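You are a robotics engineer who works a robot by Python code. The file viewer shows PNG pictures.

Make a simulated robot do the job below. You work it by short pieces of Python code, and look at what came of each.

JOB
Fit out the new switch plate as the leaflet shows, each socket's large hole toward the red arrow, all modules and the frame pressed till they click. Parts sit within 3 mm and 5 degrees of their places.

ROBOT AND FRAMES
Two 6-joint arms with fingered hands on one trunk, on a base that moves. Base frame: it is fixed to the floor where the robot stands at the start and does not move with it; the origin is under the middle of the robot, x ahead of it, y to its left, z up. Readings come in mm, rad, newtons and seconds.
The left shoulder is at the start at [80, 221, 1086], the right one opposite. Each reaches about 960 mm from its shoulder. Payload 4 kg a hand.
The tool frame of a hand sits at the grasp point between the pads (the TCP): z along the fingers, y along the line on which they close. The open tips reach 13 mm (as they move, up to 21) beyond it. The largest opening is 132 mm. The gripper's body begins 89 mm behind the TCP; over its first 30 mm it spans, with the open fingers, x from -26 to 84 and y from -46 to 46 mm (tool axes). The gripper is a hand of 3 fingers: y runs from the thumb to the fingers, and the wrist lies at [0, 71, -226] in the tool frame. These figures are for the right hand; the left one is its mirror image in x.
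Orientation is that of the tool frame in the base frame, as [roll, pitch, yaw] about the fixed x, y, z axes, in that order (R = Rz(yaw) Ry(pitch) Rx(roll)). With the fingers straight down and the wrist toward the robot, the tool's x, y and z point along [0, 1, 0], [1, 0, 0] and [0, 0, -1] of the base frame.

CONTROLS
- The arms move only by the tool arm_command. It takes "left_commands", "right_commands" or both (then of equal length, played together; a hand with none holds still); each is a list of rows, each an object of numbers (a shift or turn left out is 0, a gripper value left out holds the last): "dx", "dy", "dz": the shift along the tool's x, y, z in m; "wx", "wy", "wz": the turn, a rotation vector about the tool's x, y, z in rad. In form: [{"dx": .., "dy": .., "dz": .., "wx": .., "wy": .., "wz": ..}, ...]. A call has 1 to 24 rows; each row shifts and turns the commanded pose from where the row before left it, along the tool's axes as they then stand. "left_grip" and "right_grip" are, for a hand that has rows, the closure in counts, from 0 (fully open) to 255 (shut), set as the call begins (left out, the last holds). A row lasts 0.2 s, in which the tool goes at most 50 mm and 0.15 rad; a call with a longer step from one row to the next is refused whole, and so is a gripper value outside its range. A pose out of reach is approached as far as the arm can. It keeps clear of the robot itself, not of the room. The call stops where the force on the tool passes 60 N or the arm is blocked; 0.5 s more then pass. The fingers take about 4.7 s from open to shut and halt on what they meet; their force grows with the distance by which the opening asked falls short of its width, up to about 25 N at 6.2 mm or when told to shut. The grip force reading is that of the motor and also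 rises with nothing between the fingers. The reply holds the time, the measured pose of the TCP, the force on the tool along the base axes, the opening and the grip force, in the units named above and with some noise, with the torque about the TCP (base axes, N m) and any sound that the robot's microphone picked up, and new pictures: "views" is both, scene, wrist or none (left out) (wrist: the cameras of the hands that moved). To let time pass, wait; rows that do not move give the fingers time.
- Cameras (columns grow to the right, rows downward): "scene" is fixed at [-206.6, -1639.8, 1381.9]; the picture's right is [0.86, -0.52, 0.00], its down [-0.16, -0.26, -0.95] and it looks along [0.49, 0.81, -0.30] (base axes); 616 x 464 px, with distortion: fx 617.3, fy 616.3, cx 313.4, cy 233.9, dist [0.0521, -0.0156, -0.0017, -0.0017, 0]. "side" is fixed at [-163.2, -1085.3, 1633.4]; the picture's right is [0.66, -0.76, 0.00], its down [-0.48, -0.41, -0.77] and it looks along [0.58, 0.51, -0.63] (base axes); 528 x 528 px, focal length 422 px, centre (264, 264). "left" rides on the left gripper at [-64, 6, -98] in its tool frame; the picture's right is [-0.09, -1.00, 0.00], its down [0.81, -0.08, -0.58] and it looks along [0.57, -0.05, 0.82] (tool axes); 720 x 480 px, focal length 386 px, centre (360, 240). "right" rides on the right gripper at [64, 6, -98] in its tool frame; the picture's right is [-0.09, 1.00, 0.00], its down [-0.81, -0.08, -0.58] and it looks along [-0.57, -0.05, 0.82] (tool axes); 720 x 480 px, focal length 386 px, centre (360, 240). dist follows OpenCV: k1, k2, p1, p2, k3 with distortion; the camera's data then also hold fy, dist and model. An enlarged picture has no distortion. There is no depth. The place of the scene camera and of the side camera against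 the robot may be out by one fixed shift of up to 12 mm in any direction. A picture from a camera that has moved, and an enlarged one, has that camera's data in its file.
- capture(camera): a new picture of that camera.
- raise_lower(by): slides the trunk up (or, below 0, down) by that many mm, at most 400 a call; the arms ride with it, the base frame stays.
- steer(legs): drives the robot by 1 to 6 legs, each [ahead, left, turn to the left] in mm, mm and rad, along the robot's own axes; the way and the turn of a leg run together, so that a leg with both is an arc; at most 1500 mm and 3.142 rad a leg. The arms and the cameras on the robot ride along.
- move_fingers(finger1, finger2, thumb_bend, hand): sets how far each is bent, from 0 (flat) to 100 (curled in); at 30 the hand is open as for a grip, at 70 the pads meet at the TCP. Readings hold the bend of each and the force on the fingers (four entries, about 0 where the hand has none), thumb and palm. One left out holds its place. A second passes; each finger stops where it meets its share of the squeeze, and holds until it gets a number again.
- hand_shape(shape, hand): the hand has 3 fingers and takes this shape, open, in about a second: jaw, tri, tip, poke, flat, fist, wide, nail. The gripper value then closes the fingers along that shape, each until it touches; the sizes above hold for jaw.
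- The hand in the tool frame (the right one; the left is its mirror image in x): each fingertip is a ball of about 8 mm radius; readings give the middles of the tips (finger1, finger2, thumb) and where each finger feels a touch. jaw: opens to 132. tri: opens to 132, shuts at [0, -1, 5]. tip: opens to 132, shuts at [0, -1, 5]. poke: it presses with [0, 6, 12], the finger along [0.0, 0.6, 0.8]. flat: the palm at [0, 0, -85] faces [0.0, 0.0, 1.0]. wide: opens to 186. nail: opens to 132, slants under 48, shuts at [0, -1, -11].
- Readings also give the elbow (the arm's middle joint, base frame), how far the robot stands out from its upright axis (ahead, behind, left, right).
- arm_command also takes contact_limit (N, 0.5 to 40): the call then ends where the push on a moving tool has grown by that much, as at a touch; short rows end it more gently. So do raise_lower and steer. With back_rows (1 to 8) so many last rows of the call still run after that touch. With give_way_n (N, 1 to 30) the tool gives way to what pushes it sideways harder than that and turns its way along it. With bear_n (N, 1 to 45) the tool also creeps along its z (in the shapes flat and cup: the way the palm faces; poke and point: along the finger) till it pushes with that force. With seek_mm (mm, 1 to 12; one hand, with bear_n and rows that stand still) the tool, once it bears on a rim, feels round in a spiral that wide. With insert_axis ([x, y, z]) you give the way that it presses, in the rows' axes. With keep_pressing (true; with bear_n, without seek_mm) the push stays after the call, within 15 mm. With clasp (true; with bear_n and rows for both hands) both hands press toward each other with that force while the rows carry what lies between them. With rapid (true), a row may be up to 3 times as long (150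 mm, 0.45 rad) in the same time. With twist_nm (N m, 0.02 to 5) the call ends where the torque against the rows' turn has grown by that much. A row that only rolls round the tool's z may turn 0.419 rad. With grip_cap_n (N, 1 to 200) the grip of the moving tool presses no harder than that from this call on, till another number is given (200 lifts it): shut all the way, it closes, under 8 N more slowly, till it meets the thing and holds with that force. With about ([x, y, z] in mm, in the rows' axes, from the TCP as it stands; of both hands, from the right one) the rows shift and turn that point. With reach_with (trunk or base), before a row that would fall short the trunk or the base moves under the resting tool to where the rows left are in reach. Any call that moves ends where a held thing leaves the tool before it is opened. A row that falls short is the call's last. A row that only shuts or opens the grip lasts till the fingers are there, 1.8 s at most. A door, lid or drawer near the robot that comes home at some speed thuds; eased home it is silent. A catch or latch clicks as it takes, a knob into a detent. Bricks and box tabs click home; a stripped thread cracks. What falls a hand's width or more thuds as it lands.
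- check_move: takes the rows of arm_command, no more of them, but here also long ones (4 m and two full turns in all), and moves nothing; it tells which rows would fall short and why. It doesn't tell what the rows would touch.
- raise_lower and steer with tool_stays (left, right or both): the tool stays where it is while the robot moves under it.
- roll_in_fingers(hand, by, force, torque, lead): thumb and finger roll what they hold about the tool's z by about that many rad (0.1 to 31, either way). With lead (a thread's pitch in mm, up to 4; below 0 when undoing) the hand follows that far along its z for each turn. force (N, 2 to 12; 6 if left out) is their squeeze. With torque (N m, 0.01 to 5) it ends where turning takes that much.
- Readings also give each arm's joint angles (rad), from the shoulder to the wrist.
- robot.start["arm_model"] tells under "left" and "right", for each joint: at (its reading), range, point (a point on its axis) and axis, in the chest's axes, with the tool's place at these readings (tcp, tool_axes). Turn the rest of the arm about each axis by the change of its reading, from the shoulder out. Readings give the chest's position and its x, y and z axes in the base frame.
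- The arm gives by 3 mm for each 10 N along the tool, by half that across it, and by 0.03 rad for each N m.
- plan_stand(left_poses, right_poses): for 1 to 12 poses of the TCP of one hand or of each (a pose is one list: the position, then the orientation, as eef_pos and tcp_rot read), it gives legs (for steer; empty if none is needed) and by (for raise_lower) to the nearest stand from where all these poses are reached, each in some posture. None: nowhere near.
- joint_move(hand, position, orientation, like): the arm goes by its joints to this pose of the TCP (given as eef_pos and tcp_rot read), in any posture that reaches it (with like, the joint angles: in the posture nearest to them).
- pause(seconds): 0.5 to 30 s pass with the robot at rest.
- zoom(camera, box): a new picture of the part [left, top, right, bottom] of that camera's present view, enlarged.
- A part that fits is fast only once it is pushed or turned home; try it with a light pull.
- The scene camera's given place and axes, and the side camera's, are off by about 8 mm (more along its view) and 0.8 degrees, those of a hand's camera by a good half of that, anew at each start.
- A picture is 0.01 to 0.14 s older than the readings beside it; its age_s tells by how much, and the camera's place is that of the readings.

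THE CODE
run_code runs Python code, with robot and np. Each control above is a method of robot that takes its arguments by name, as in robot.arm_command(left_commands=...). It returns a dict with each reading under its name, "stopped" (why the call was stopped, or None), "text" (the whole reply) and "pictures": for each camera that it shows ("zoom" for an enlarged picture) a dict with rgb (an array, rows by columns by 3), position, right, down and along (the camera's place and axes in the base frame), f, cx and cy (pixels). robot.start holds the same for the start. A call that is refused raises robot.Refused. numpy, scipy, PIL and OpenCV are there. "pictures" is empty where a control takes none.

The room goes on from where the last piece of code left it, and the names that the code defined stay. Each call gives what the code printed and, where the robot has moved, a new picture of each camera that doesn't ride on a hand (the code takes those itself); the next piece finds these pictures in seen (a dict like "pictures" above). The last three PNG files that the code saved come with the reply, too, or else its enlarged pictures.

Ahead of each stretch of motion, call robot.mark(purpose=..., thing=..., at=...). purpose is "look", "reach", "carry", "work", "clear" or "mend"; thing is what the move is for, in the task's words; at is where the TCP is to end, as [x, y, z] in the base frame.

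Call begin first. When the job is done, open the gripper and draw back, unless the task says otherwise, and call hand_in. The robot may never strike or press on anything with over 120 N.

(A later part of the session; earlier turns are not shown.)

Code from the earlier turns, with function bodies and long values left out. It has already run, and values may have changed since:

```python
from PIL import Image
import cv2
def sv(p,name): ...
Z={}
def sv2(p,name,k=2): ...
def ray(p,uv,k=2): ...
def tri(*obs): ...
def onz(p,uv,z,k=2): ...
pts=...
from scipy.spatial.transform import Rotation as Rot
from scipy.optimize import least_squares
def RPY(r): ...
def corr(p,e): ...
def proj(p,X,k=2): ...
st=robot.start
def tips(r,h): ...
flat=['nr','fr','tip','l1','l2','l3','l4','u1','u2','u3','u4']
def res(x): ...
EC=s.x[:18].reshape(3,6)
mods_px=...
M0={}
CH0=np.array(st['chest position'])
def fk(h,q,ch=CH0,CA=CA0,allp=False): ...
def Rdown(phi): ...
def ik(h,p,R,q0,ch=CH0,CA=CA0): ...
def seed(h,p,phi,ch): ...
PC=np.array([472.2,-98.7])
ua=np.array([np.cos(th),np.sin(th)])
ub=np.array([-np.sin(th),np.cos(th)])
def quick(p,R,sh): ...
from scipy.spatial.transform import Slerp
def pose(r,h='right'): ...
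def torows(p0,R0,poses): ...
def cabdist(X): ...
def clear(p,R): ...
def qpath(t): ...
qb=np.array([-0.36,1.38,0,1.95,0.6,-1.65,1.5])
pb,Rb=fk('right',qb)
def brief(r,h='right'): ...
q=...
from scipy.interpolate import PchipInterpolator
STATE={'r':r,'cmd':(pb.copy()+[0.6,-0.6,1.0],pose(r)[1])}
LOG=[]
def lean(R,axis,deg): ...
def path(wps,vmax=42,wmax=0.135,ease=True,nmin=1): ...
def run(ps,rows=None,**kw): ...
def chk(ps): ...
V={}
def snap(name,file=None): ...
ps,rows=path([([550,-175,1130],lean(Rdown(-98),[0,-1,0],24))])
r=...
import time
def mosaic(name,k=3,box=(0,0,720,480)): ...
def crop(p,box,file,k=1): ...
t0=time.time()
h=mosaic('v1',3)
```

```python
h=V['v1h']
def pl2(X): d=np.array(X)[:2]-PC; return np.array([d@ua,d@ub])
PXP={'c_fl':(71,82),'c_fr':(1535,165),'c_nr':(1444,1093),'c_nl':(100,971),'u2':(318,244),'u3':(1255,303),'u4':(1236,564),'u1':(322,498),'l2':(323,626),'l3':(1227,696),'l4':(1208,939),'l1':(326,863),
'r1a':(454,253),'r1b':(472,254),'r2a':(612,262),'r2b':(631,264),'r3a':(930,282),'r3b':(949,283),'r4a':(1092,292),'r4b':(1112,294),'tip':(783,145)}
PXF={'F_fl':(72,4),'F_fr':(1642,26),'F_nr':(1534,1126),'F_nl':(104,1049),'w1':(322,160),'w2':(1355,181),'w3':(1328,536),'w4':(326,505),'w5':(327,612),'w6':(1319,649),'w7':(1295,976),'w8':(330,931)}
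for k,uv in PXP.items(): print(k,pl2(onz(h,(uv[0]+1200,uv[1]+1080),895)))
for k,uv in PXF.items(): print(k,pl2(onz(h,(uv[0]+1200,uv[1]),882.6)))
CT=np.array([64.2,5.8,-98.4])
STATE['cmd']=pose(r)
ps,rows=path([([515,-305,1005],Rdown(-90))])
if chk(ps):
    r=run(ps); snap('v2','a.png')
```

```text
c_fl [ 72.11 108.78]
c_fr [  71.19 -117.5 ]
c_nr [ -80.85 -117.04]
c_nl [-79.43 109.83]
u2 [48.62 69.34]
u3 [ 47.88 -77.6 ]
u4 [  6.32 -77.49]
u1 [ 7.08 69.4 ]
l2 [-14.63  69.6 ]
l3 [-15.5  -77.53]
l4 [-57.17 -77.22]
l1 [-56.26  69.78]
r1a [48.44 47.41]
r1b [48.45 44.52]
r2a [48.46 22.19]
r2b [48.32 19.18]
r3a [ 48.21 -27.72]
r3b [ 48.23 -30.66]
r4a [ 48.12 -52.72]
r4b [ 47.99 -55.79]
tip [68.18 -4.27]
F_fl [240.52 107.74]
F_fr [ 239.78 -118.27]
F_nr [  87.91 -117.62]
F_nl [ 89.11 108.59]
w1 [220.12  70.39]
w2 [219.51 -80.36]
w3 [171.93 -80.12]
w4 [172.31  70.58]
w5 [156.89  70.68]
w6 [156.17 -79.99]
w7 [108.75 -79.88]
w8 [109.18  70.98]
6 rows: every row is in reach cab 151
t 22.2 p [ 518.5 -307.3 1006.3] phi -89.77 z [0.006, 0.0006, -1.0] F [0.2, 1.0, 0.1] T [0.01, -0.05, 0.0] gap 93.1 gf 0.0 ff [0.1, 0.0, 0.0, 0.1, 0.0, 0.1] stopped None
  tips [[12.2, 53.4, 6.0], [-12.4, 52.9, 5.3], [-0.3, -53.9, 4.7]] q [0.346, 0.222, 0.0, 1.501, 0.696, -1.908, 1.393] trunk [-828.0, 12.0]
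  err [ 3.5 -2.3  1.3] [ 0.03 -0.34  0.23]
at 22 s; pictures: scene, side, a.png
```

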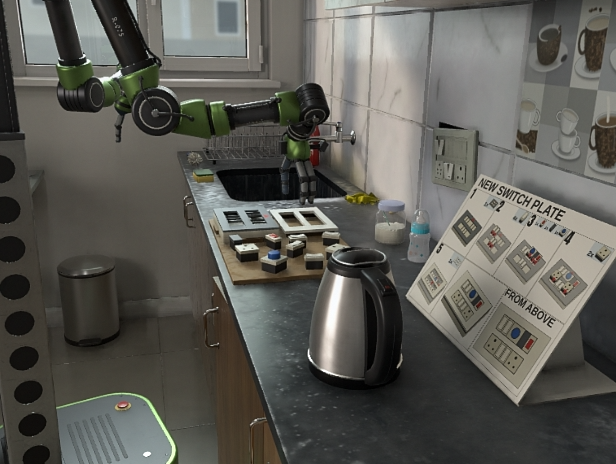

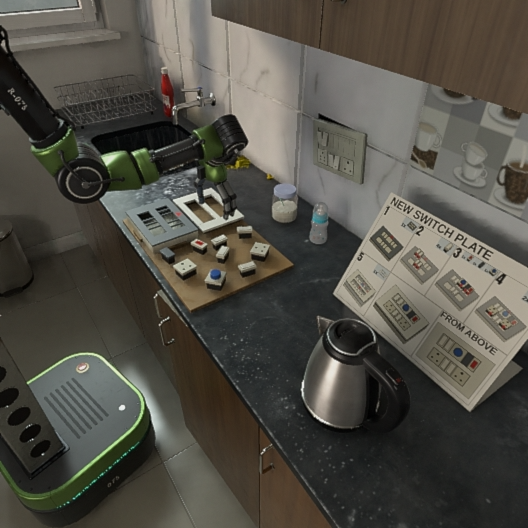

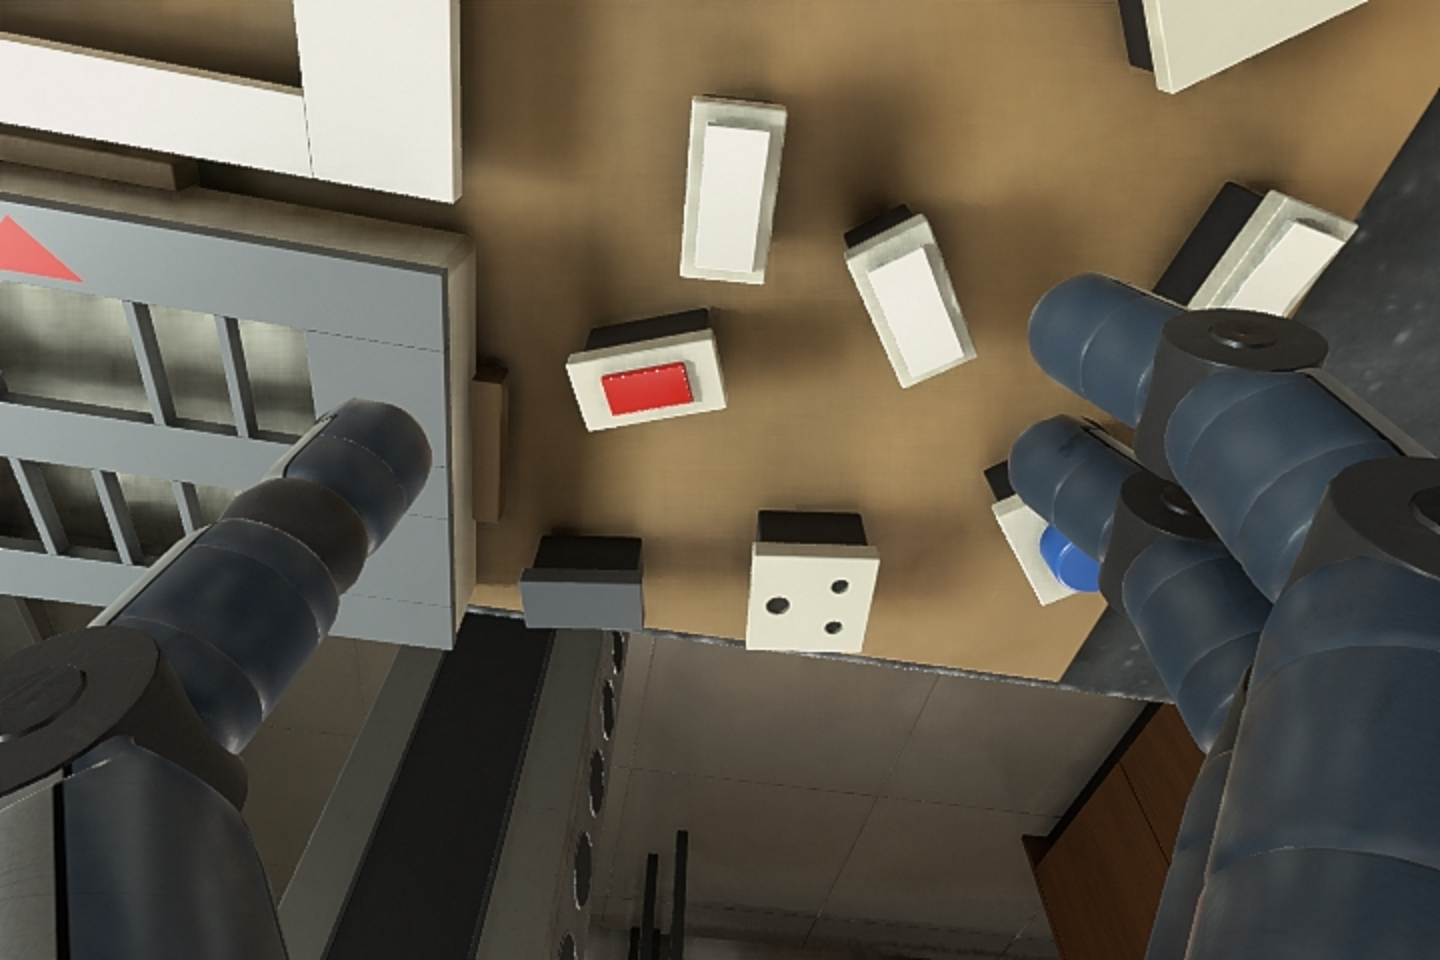

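```python
def compose(p,R,rows):
    for x in rows:
        p=p+R@np.array([x['dx'],x['dy'],x['dz']])*1000; R=R@Rot.from_rotvec([x['wx'],x['wy'],x['wz']]).as_matrix()
    return p,R
STATE['cmd']=compose(*LOG[0][0],rows); print('cmd',STATE['cmd'][0],np.degrees(Rot.from_matrix(pose(r)[1]@STATE['cmd'][1].T).as_rotvec()))
h=mosaic('v2',3)
for p in [Z['r0'],V['v1'],V['v2']]:
    t,R=p['tcp']; print(R.T@(p['position']-t),[np.round(R.T@p[k],4).tolist() for k in ['right','down','along']])
def sphere_outline(p,c,rad,n=60):
    d=c-p['position']; D=np.linalg.norm(d); d/=D; e1=np.cross(d,p['down']); e1/=np.linalg.norm(e1); e2=np.cross(d,e1)
    a=np.linspace(0,2*np.pi,n,endpoint=False); rr=rad*np.sqrt(1-(rad/D)**2)
    return c-d*rad**2/D+rr*(np.outer(np.cos(a),e1)+np.outer(np.sin(a),e2))
im=h['rgb'].copy(); t,R=h['tcp']; t=h['position']-R@CT
for c,rad in zip(h['tips'],(8,8,9)):
    for u in proj(h,sphere_outline(h,t+R@c,rad),1): cv2.circle(im,(int(u[0]),int(u[1])),1,(255,255,0),-1)
for k in M0:
    u=proj(h,np.c_[M0[k],np.full(4,889.7)],1); cv2.polylines(im,[u.astype(np.int32)],True,(0,255,0),1)
crop(im,(400,80,1800,1020),'a.png',1.2)
crop(h,(820,120,1520,680),'b.png',2)
```

```text
cmd [ 519.64 -306.68 1005.71] [ 0.07 -0.03 -0.14]
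[ 65.19   5.92 -98.62] [[-0.0933, 0.9957, -0.002], [-0.8148, -0.0775, -0.5747], [-0.5722, -0.052, 0.8183]]
[ 63.97   5.07 -98.77] [[-0.0921, 0.9957, -0.0007], [-0.8145, -0.0758, -0.5752], [-0.5728, -0.0523, 0.8181]]
[ 65.17   4.7  -97.21] [[-0.0923, 0.9957, -0.0], [-0.815, -0.0755, -0.5747], [-0.5722, -0.0529, 0.8185]]
at 22 s; pictures: a.png, b.png
```

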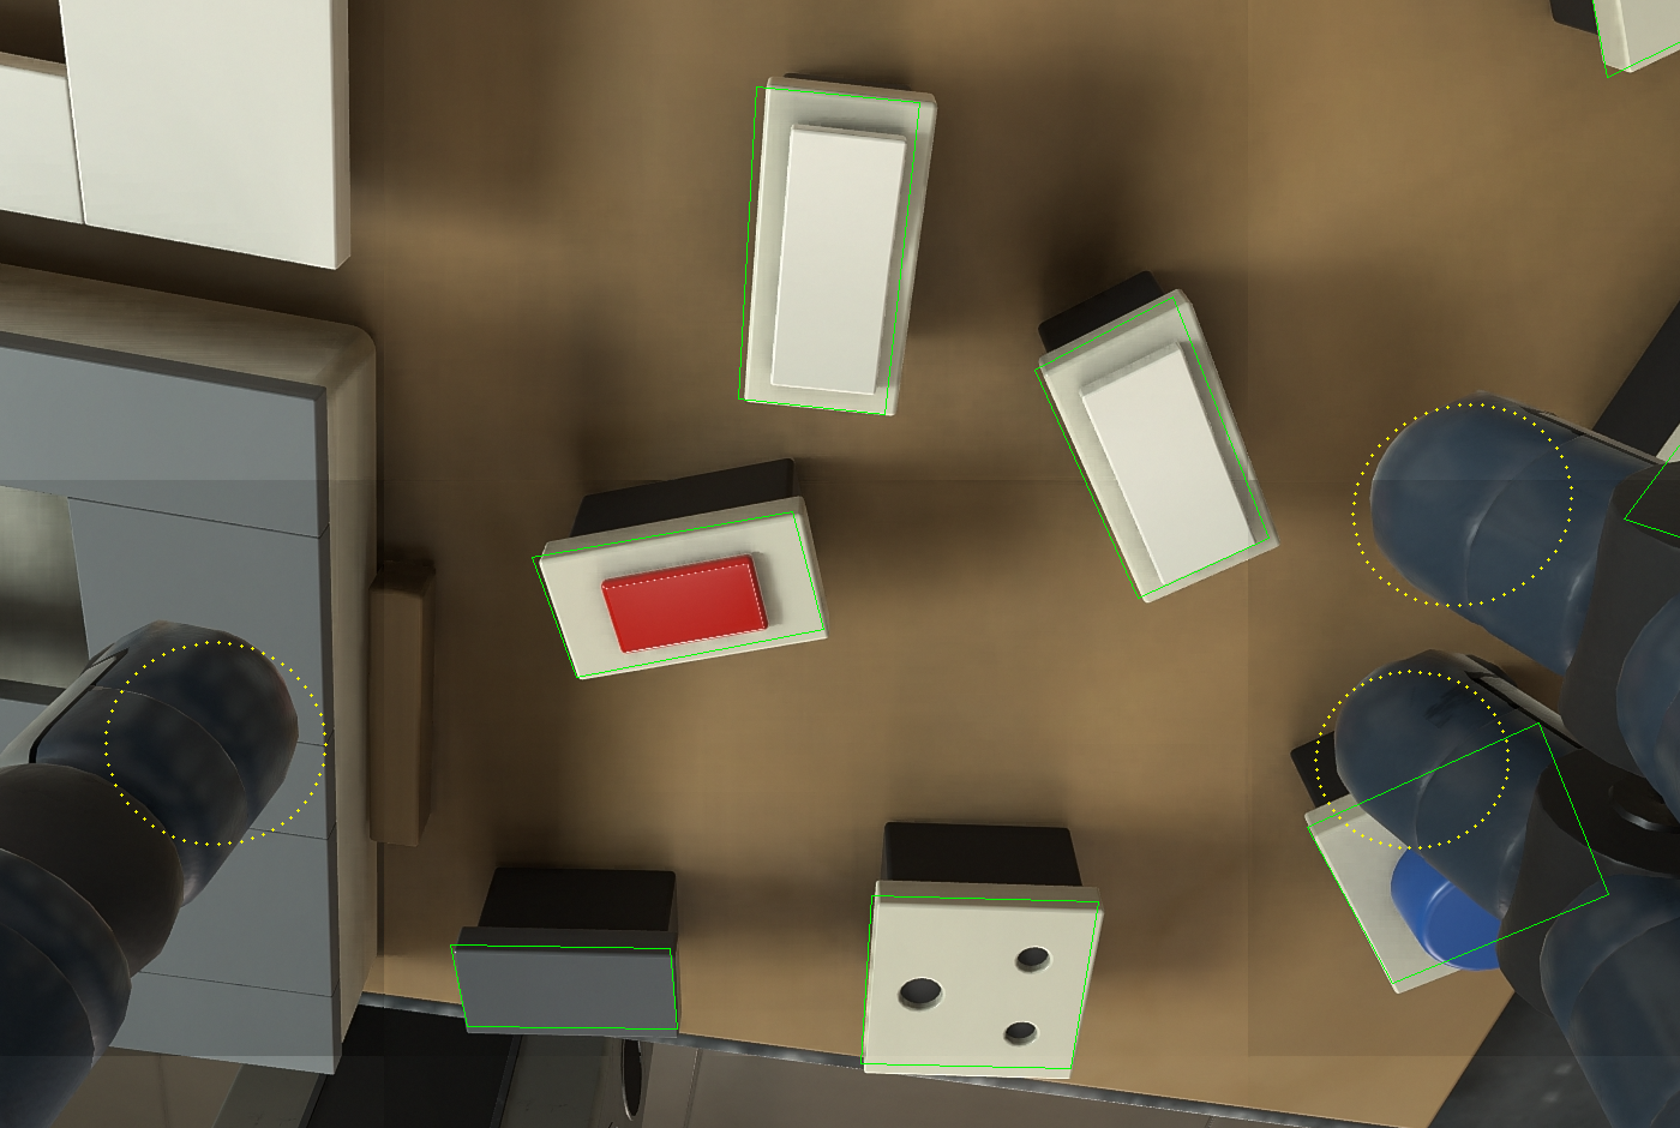

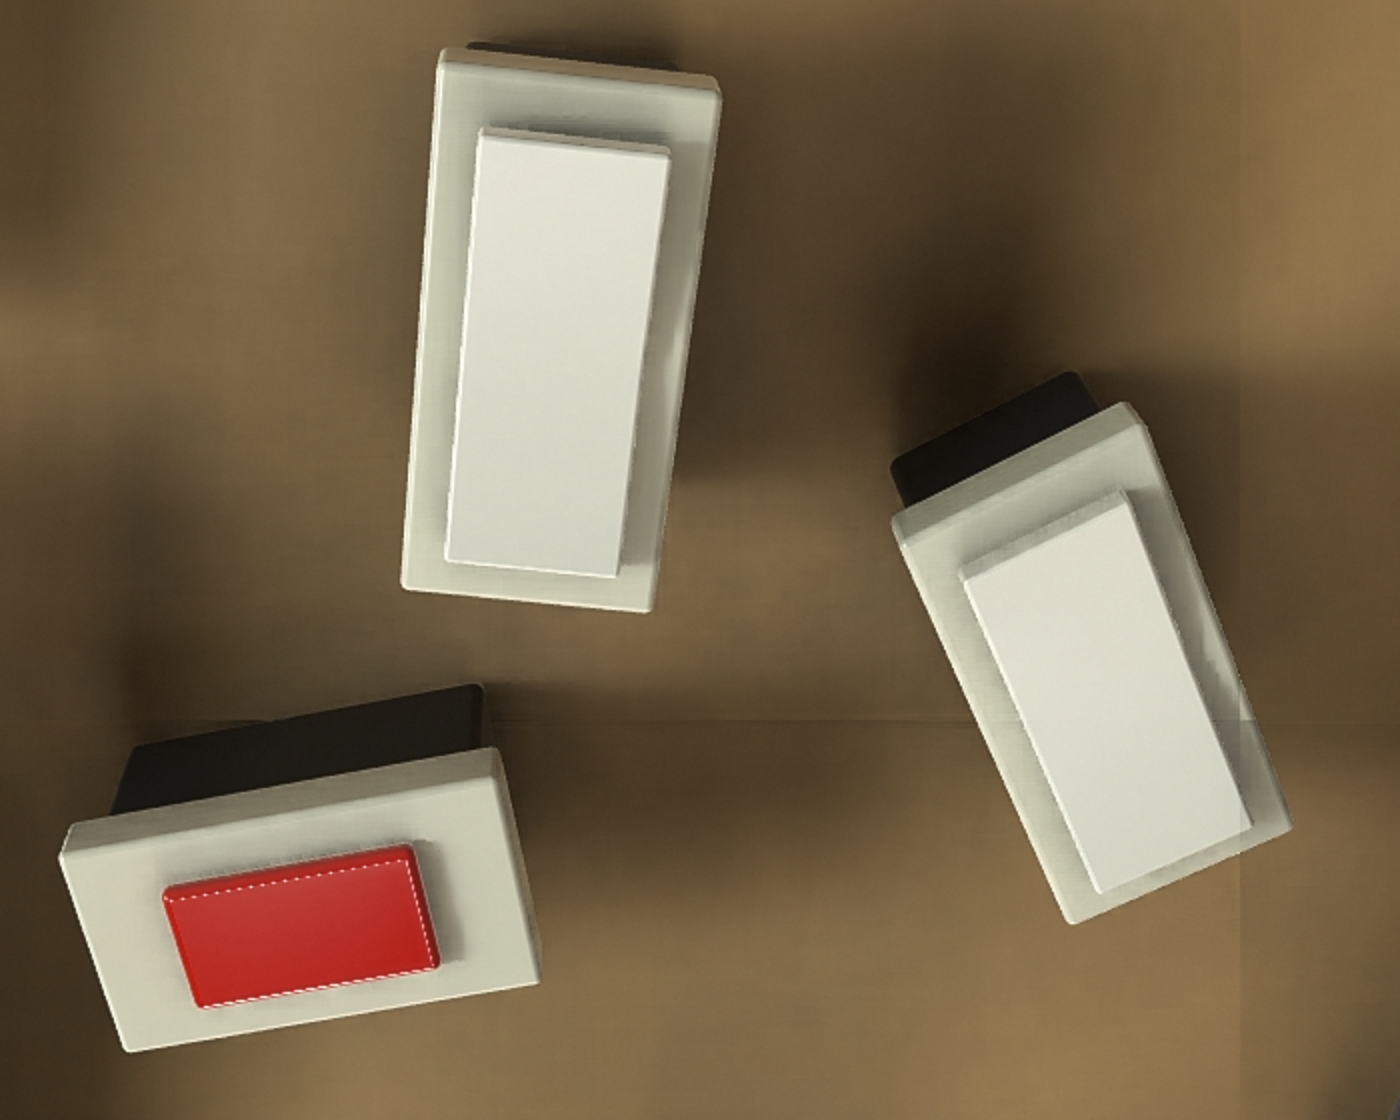

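```python
from scipy.ndimage import map_coordinates, gaussian_filter
def Rz(d): a=np.radians(d); return np.array([[np.cos(a),-np.sin(a),0],[np.sin(a),np.cos(a),0],[0,0,1]])
RCT=np.array([[-0.0925,0.9957,-0.0007],[-0.8148,-0.0761,-0.5748],[-0.5724,-0.0526,0.8183]]).T; u_,_,v_=np.linalg.svd(RCT); RCT=u_@v_
CT=np.array([64.4,5.6,-98.2])
def tool_of(p):
    Rc=np.stack([p['right'],p['down'],p['along']],1); u,_,v=np.linalg.svd(Rc); R=u@v@RCT.T; return p['position']-R@CT,R
G=dict(px=467,py=-101.5,pz=895,pyaw=-15.3,pW=151.5,pL=226,row=31.6,sa=41.5,pitch=25,rib=3,
 fx=629.8,fy=-146,fz=882.6,fyaw=-15.25,fW=151.5,fL=226,wa=47.5,wb=150.6,fh=8,
 mz=889.7,ca=45.3,cb=23.3,ch=8,ba=40,bb=20,mh=30)
yaw0={'blank':84.3,'lamp':97,'sockA':83.6,'swA':-10.3,'swB':23.8,'dim':117.5,'swC':-43.6,'sockB':112.6,'swD':-23.6}
for k in M0: G[k+'x'],G[k+'y']=M0[k].mean(0)+[-1,-1]; G[k+'w']=yaw0[k]
for i in range(6): G[f'he{i}']=0.
WIDE=('sockA','sockB','dim')
def cam(name,g):
    p=PIC[name]
    if 'tcp' in p:
        t,R=tool_of(p); e=np.array([g[f'he{i}'] for i in range(6)]); d=np.array([g.get(f'{name}_{i}',0) for i in range(6)])
        return corr(p,np.r_[R@e[:3]+d[:3],R@np.radians(e[3:])+np.radians(d[3:])])
    e=np.array([g[f'{name[0]}cam{i}'] for i in range(6)]); return corr(p,np.r_[e[:3],np.radians(e[3:])])
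for j,c in enumerate('sc'):
    for i in range(6): G[f'{c}cam{i}']=EC[j,i] if i<3 else np.degrees(EC[j,i])
def modboxes(c,R,wide,g):
    e=g['pitch'] if wide else 0
    return [(c+R@[0,0,-g['ch']/2],R,np.array([g['ca'],g['cb']+e,g['ch']])/2,0.6),(c+R@[0,0,-(g['mh']+g['ch'])/2+0.5],R,np.array([g['ba'],g['bb']+e,g['mh']-g['ch']+1])/2,0.6)]
def plateboxes(g):
    R=Rz(g['pyaw']); c=np.array([g['px'],g['py'],g['pz']]); B={}; hb=3*g['pitch']-g['rib']/2; T=5
    def bx(a0,a1,b0,b1): return (c+R@[(a0+a1)/2,(b0+b1)/2,-T/2],R,np.abs([a1-a0,b1-b0,T])/2,0)
    for s in (1,-1):
        B[f'P_l{s}']=bx(s*(g['row']+g['sa']/2),s*g['pW']/2,-g['pL']/2,g['pL']/2); B[f'P_e{s}']=bx(-g['pW']/2,g['pW']/2,s*hb,s*g['pL']/2)
    B['P_m']=bx(-(g['row']-g['sa']/2),g['row']-g['sa']/2,-hb,hb); return B
SLOTS={'U1':(1,2.5,1),'U2':(1,1.5,1),'U3':(1,0,2),'U5':(1,-1.5,1),'U6':(1,-2.5,1),'L1':(-1,2,2),'L3':(-1,.5,1),'L4':(-1,-.5,1),'L6':(-1,-2,2)}
def rect(c,R,a,b,inner):
    q=[c+R@[x*a/2,y*b/2,0] for x,y in ((1,1),(-1,1),(-1,-1),(1,-1))]; nn=[R[:,1],-R[:,0],-R[:,1],R[:,0]]
    return [(q[i],q[(i+1)%4],nn[i]*(-1 if inner else 1),R[:,2],0) for i in range(4)]
def plate_edges(g):
    R=Rz(g['pyaw']); c=np.array([g['px'],g['py'],g['pz']]); E=rect(c,R,g['pW'],g['pL'],0)
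    for s,b,w in SLOTS.values(): E+=rect(c+R@[s*g['row'],b*g['pitch'],0],R,g['sa'],w*g['pitch']-g['rib'],1)
    return E
def frame_pose(g): return np.array([g['fx'],g['fy'],g['fz']]),Rot.from_rotvec(np.radians([g.get('frx',0),g.get('fry',0),0])).as_matrix()@Rz(g['fyaw'])
def frame_edges(g):
    c,R=frame_pose(g); E=rect(c,R,g['fW'],g['fL'],0)
    for s in (1,-1): E+=rect(c+R@[s*g['row'],0,0],R,g['wa'],g['wb'],1)
    return E+[(a-R[:,2]*g['fh'],b-R[:,2]*g['fh'],n,-m,0) for a,b,n,m,_ in E]
def frameboxes(g):
    c,R=frame_pose(g); B={}; T=g['fh']
    def bx(a0,a1,b0,b1): return (c+R@[(a0+a1)/2,(b0+b1)/2,-T/2],R,np.abs([a1-a0,b1-b0,T])/2,0)
    for s in (1,-1):
        B[f'F_l{s}']=bx(s*(g['row']+g['wa']/2),s*g['fW']/2,-g['fL']/2,g['fL']/2); B[f'F_e{s}']=bx(-g['fW']/2,g['fW']/2,s*g['wb']/2,s*g['fL']/2)
    B['F_m']=bx(-(g['row']-g['wa']/2),g['row']-g['wa']/2,-g['wb']/2,g['wb']/2); return B
def box_edges(bx):
    c,R,hs,rr=bx; hs=hs-rr; E=[]
    for i in range(3):
        j,k=(i+1)%3,(i+2)%3
        for sj in (1,-1):
            for sk in (1,-1):
                m=c+R[:,j]*sj*hs[j]+R[:,k]*sk*hs[k]; E.append((m-R[:,i]*hs[i],m+R[:,i]*hs[i],R[:,j]*sj,R[:,k]*sk,rr))
    return E
def mod_pose(k,g): return np.array([g[k+'x'],g[k+'y'],g.get(k+'z',g['mz'])]),Rot.from_rotvec(np.radians([g.get(k+'rx',0),g.get(k+'ry',0),0])).as_matrix()@Rz(g[k+'w'])
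def edges(obj,g):
    if obj=='plate': return plate_edges(g)
    if obj=='frame': return frame_edges(g)
    b=modboxes(*mod_pose(obj,g),obj in WIDE,g); return box_edges(b[0])+box_edges(b[1])
def occluders(g):
    B=list(plateboxes(g).values())+list(frameboxes(g).values())
    for k in M0:
        c,R=mod_pose(k,g); B+=modboxes(c,R,k in WIDE,g)
        if k[:2]=='sw': B.append((c+R@[0,0,2.8],R,np.array([18.5,8.7,2.8]),0))
        if k=='dim': B.append((c+R@[0,0,7],R,np.array([15,15,7]),0))
    return B
def hidden(o,X,B,sph=()):
    H=np.zeros(len(X),bool); D=X-o
    for c,R,hs,rr in B:
        hs=hs-0.3*rr-0.05; oo=R.T@(o-c); dd=D@R+1e-12; t1=(-hs-oo)/dd; t2=(hs-oo)/dd
        tn=np.minimum(t1,t2).max(1); tf=np.maximum(t1,t2).min(1); H|=(tn<tf)&(tn<1)&(tf>0)
    Ln=np.linalg.norm(D,axis=1); U=D/Ln[:,None]
    for c,rad in sph:
        t=U@(c-o); H|=(np.linalg.norm(c-o-U*t[:,None],axis=1)<rad)&(t<Ln+rad)
    return H
def fingersph(name,g):
    p=PIC[name]
    if 'tcp' not in p: return []
    t,R=tool_of(p); S=[]
    for tp in p['tips']:
        s=np.sign(tp[1]); a=np.array(tp); b=np.array([tp[0],s*(0.42*abs(tp[1])+31),-42]); c=np.array([tp[0],s*33,-85])
        for x in np.linspace(0,1,10): S+=[(t+R@(a+(b-a)*x),10+5.5*min(1,2*x)),(t+R@(b+(c-b)*x),16)]
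    return S
def epts(E,idx,tt,o):
    A=np.array([e[0] for e in E])[idx]; Bq=np.array([e[1] for e in E])[idx]; N=np.array([e[2]+e[3] for e in E])[idx]; rr=np.array([e[4] for e in E])[idx]
    X=A+(Bq-A)*tt[:,None]; n=np.cross(Bq-A,X-o); n/=np.linalg.norm(n,axis=1)[:,None]; n*=np.sign((n*N).sum(1))[:,None]
    return X+n*rr[:,None],Bq-A
SM={}
def measure(name,obj,g,w,step=2.0,thr=2.5):
    p=cam(name,g); o=p['position']; E=edges(obj,g); idx=[];tt=[]
    if name not in SM: SM[name]=cv2.GaussianBlur(p['rgb'].astype(np.float32),(0,0),1.0)
    for i,(a,b,n1,n2,rr) in enumerate(E):
        v=o-(a+b)/2; v/=np.linalg.norm(v)
        if (v@n1)*(v@n2)>=0: continue
        L=np.linalg.norm(b-a); s=np.arange(1.2,L-1.2,max(step,L/40))/L; idx+=[i]*len(s); tt+=list(s)
    idx=np.array(idx);tt=np.array(tt); X,T=epts(E,idx,tt,o); u=proj(p,X,1); d=proj(p,X+T*1e-3,1)-u; d/=np.linalg.norm(d,axis=1)[:,None]; n=np.c_[-d[:,1],d[:,0]]
    Hh,Ww=p['rgb'].shape[:2]; ok=((X-o)@p['along']>30)&(u[:,0]>w+3)&(u[:,0]<Ww-w-3)&(u[:,1]>w+3)&(u[:,1]<Hh-w-3)&~hidden(o,X,occluders(g),fingersph(name,g))
    if ok.sum()==0: return None
    idx,tt,u,n,d=idx[ok],tt[ok],u[ok],n[ok],d[ok]; s=np.arange(-w-1,w+1.01,0.5)
    q=u[:,None,None,:]+n[:,None,None,:]*s[None,:,None,None]+d[:,None,None,:]*np.arange(-2,3)[None,None,:,None]-0.5
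    pr=np.stack([map_coordinates(SM[name][...,c],[q[...,1],q[...,0]],order=1).mean(2) for c in range(3)],-1)
    gr=np.linalg.norm(pr[:,2:]-pr[:,:-2],axis=-1); s=s[1:-1]; j=np.argmax(gr*np.exp(-0.5*(s/w)**2),1); ok=(j>0)&(j<len(s)-1); j=np.clip(j,1,len(s)-2); a=np.arange(len(j))
    g0,g1,g2=gr[a,j-1],gr[a,j],gr[a,j+1]; off=s[j]+0.5*np.clip(0.5*(g0-g2)/(g0-2*g1+g2-1e-9),-1,1); ok&=g1>thr
    if ok.sum()==0: return None
    return dict(name=name,obj=obj,idx=idx[ok],tt=tt[ok],u=(u+n*off[:,None])[ok],n=n[ok])
def fit(pairs,free,g,ws=(14,7,4),prior={},extra=None,verbose=True):
    g=dict(g)
    for k in free: g.setdefault(k,0.)
    for w in ws:
        Ms=[m for m in (measure(n,o,g,w) for n,o in pairs) if m]
        def parts(gg):
            C={n:cam(n,gg) for n in {m['name'] for m in Ms}}; EE={o:edges(o,gg) for o in {m['obj'] for m in Ms}}
            return [((proj(C[m['name']],epts(EE[m['obj']],m['idx'],m['tt'],C[m['name']]['position'])[0],1)-m['u'])*m['n']).sum(1) for m in Ms]
        c=max(w/5,0.6)
        def f(x):
            gg=dict(g); gg.update(zip(free,x)); e=np.concatenate(parts(gg)); e=np.sign(e)*c*np.sqrt(np.log1p((e/c)**2))/2
            return np.r_[e,[(gg[k]-m)/s for k,(m,s) in prior.items()],extra(gg) if extra else []]
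        x0=np.array([g[k] for k in free],float); s=least_squares(lambda d:f(x0+d-1),np.ones(len(free)),diff_step=1e-4,max_nfev=12); g.update(zip(free,x0+s.x-1))
    if verbose: print([(m['name'],m['obj'],len(e),round(float(np.median(np.abs(e))),2)) for m,e in zip(Ms,parts(g))])
    FIT['Ms']=Ms; FIT['sd']=dict(zip(free,np.sqrt(np.diag(np.linalg.pinv(s.jac.T@s.jac))))); return g
FIT={}
def overlay(name,objs,g,file,box=None,k=1):
    p=cam(name,g); im=p['rgb'].copy(); o=p['position']
    for ob in objs:
        E=edges(ob,g); idx=np.repeat(np.arange(len(E)),40); tt=np.tile(np.linspace(0,1,40),len(E)); X,_=epts(E,idx,tt,o); ok=~hidden(o,X,occluders(g))&((X-o)@p['along']>30)
        for u in proj(p,X[ok],1):
            if 0<=u[0]<im.shape[1] and 0<=u[1]<im.shape[0]: im[int(u[1]),int(u[0])]=(0,255,0); im[max(int(u[1]-.5),0):int(u[1]+1.5),max(int(u[0]-.5),0):int(u[0]+1.5)]=(0,255,0)
    crop(im,box or (0,0,im.shape[1],im.shape[0]),file,k)
PIC={n:Z[n] for n in ['s_plate','s_m1','s_m2','c_plate','c_m']}; PIC['v1']=V['v1h']; PIC['v2']=V['v2h']
t0=time.time()
g=fit([('v1','plate'),('v1','frame')],['px','py','pyaw','pW','pL','row','sa','pitch','rib','fx','fy','fyaw','fW','fL','wa','wb'],G,ws=(4,2))
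print({k:round(float(g[k]),2) for k in list(G)[:19]},time.time()-t0)
overlay('v2',['plate','frame']+list(M0),g,'a.png',k=0.8)
```

```text
[('v1', 'plate', 377, 0.17), ('v1', 'frame', 397, 0.11)]
{'px': 455.15, 'py': -98.15, 'pz': 895.0, 'pyaw': -15.34, 'pW': 127.59, 'pL': 226.57, 'row': 31.67, 'sa': 66.52, 'pitch': 25.03, 'rib': 3.42, 'fx': 629.62, 'fy': -145.84, 'fz': 882.6, 'fyaw': -15.25, 'fW': 152.05, 'fL': 226.45, 'wa': 47.65, 'wb': 151.32, 'fh': 8.0} 0.36317014694213867
at 22 s; pictures: a.png
```

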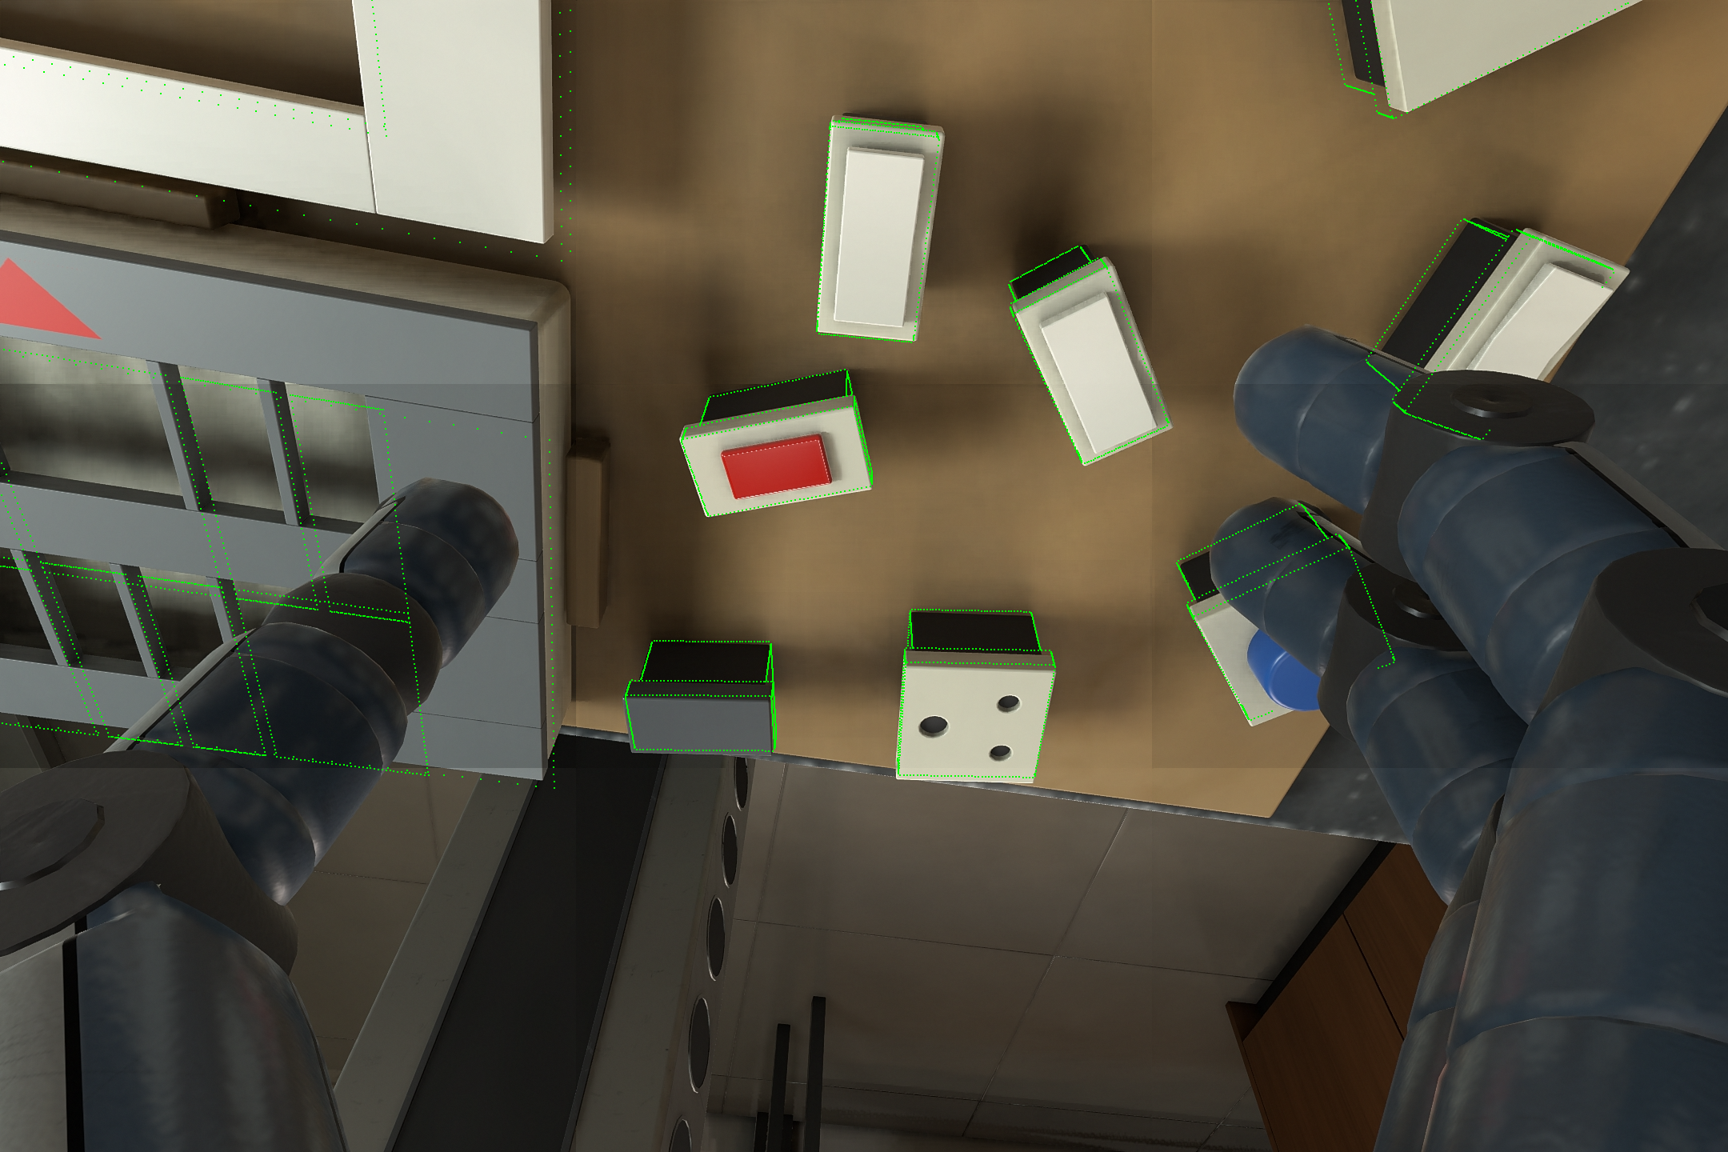

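```python
def named(k,g):
    hb=3*g['pitch']-g['rib']/2; W,L,ro,sa,pi,rb=g['pW']/2,g['pL']/2,g['row'],g['sa']/2,g['pitch'],g['rib']/2
    D={'c_fl':(W,L),'c_fr':(W,-L),'c_nr':(-W,-L),'c_nl':(-W,L),'u2':(ro+sa,hb),'u3':(ro+sa,-hb),'u4':(ro-sa,-hb),'u1':(ro-sa,hb),'l2':(-ro+sa,hb),'l3':(-ro+sa,-hb),'l4':(-ro-sa,-hb),'l1':(-ro-sa,hb),
    'r1a':(ro+sa,2*pi+rb),'r1b':(ro+sa,2*pi-rb),'r2a':(ro+sa,pi+rb),'r2b':(ro+sa,pi-rb),'r3a':(ro+sa,-pi+rb),'r3b':(ro+sa,-pi-rb),'r4a':(ro+sa,-2*pi+rb),'r4b':(ro+sa,-2*pi-rb),'tip':(g['tipa'],0)}
    if k in D: return np.array([g['px'],g['py'],g['pz']])+Rz(g['pyaw'])@np.r_[D[k],0]
    W,L,a,b=g['fW']/2,g['fL']/2,g['wa']/2,g['wb']/2
    D={'F_fl':(W,L),'F_fr':(W,-L),'F_nr':(-W,-L),'F_nl':(-W,L),'w1':(ro+a,b),'w2':(ro+a,-b),'w3':(ro-a,-b),'w4':(ro-a,b),'w5':(-ro+a,b),'w6':(-ro+a,-b),'w7':(-ro-a,-b),'w8':(-ro-a,b)}
    c,R=frame_pose(g); return c+R@np.r_[D[k],0]
OB=[('v1',k,((u+1200)/2,(v+1080)/2)) for k,(u,v) in PXP.items()]+[('v1',k,((u+1200)/2,v/2)) for k,(u,v) in PXF.items()]
OB+=[('v2',k,(u/.8,v/.8)) for k,(u,v) in {'c_fr':(531,322),'c_nr':(543,779),'u3':(366,395),'tip':(8,258),'r3a':(144,360),'r3b':(159,362),'r4a':(257,379),'r4b':(270,381),'F_nr':(543,243),'w7':(363,116)}.items()]
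for k in flat:
    kk={'nr':'c_nr','fr':'c_fr'}.get(k,k); OB+=[('s_plate',kk,np.array(pts[k][0])/2),('c_plate',kk,np.array(pts[k][1])/2)]
OB+=[('c_plate','c_nl',(79,112)),('c_plate','c_fl',(377.5,96)),('s_m2','F_nr',(31,125.5)),('s_m2','F_fr',(276.5,36.5)),('s_plate','F_nl',(317,118.5))]
OB+=[('c_m',k,np.array(uv)/2) for k,uv in zip(['F_nr','F_fr','F_fl','F_nl','w8','w5','w6','w7','w4','w1','w2','w3'],[(360,373),(996,333),(738,86),(165,119),(274,151),(457,140),(609,307),(409,320),(518,137),(697,127),(866,292),(671,304)])]
h=PIC['v2']; t,R=tool_of(h); TIPN=np.array([[12,53.15,5.65],[-12,53.15,5.65],[0,-53.9,4.7]])
TIPU=proj(h,(h['position']-R@np.array([64.2,5.8,-98.4]))+h['tips']@R.T,1)+np.array([[17,-10],[20,-20],[-27,-20]])/1.2
def tipres(g):
    t,R=tool_of(PIC['v2']); gg={k:v for k,v in g.items() if not k.startswith('v2_')}
    return ((proj(cam('v2',gg),t+TIPN@R.T,1)-TIPU)/5).ravel()
G['tipa']=72.3
PRI={**{f'he{i}':(0,3 if i<3 else 0.3) for i in range(6)},**{f'{c}cam{i}':(G[f'{c}cam{i}'],8 if i<3 else 0.4) for c in 'sc' for i in range(6)},**{f'{v}_{i}':(0,0.4 if i<3 else 0.05) for v in ('v1','v2') for i in range(6)}}
free=list(G)[:18]+['tipa']+list(PRI)
g=dict(G)
for k in free: g.setdefault(k,0.)
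def f(x):
    gg=dict(g); gg.update(zip(free,x)); C={n:cam(n,gg) for n in PIC}
    return np.r_[np.concatenate([(proj(C[n],named(k,gg),1)-uv)/0.8 for n,k,uv in OB]),tipres(gg),[(gg[k]-m)/s for k,(m,s) in PRI.items()]]
s=least_squares(f,[g[k] for k in free],x_scale='jac',loss='soft_l1'); g.update(zip(free,s.x)); print(np.sqrt(np.mean(s.fun**2)),tipres(g))
print({k:round(float(g[k]),2) for k in free})
g['mz']=g['pz']-5.5
for k,(n,c) in mods_px.items(): g[k+'x'],g[k+'y']=np.mean([onz(cam(n,g),uv,g['mz']) for uv in c],0)[:2]
g1=dict(g)
overlay('v2',['plate','frame']+list(M0),g,'a.png',k=0.8)
```

```text
1.1439907858548415 [ 0.47 -0.81 -0.24  0.97 -0.12  0.21]
{'px': 467.84, 'py': -102.53, 'pz': 896.48, 'pyaw': -14.9, 'pW': 149.23, 'pL': 223.14, 'row': 31.14, 'sa': 40.76, 'pitch': 24.65, 'rib': 3.06, 'fx': 628.11, 'fy': -145.19, 'fz': 884.42, 'fyaw': -14.94, 'fW': 149.48, 'fL': 222.76, 'wa': 47.0, 'wb': 148.49, 'tipa': 71.12, 'he0': -3.53, 'he1': 0.38, 'he2': 2.8, 'he3': 0.21, 'he4': 0.02, 'he5': -0.26, 'scam0': 0.11, 'scam1': 3.54, 'scam2': 2.96, 'scam3': -0.21, 'scam4': -0.07, 'scam5': 0.14, 'ccam0': -3.42, 'ccam1': 4.82, 'ccam2': -7.02, 'ccam3': -0.32, 'ccam4': -1.03, 'ccam5': 1.05, 'v1_0': 0.63, 'v1_1': 0.04, 'v1_2': -0.02, 'v1_3': 0.03, 'v1_4': -0.14, 'v1_5': 0.01, 'v2_0': -0.6, 'v2_1': -0.05, 'v2_2': 0.0, 'v2_3': -0.03, 'v2_4': 0.07, 'v2_5': 0.01}
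at 22 s; pictures: a.png
```

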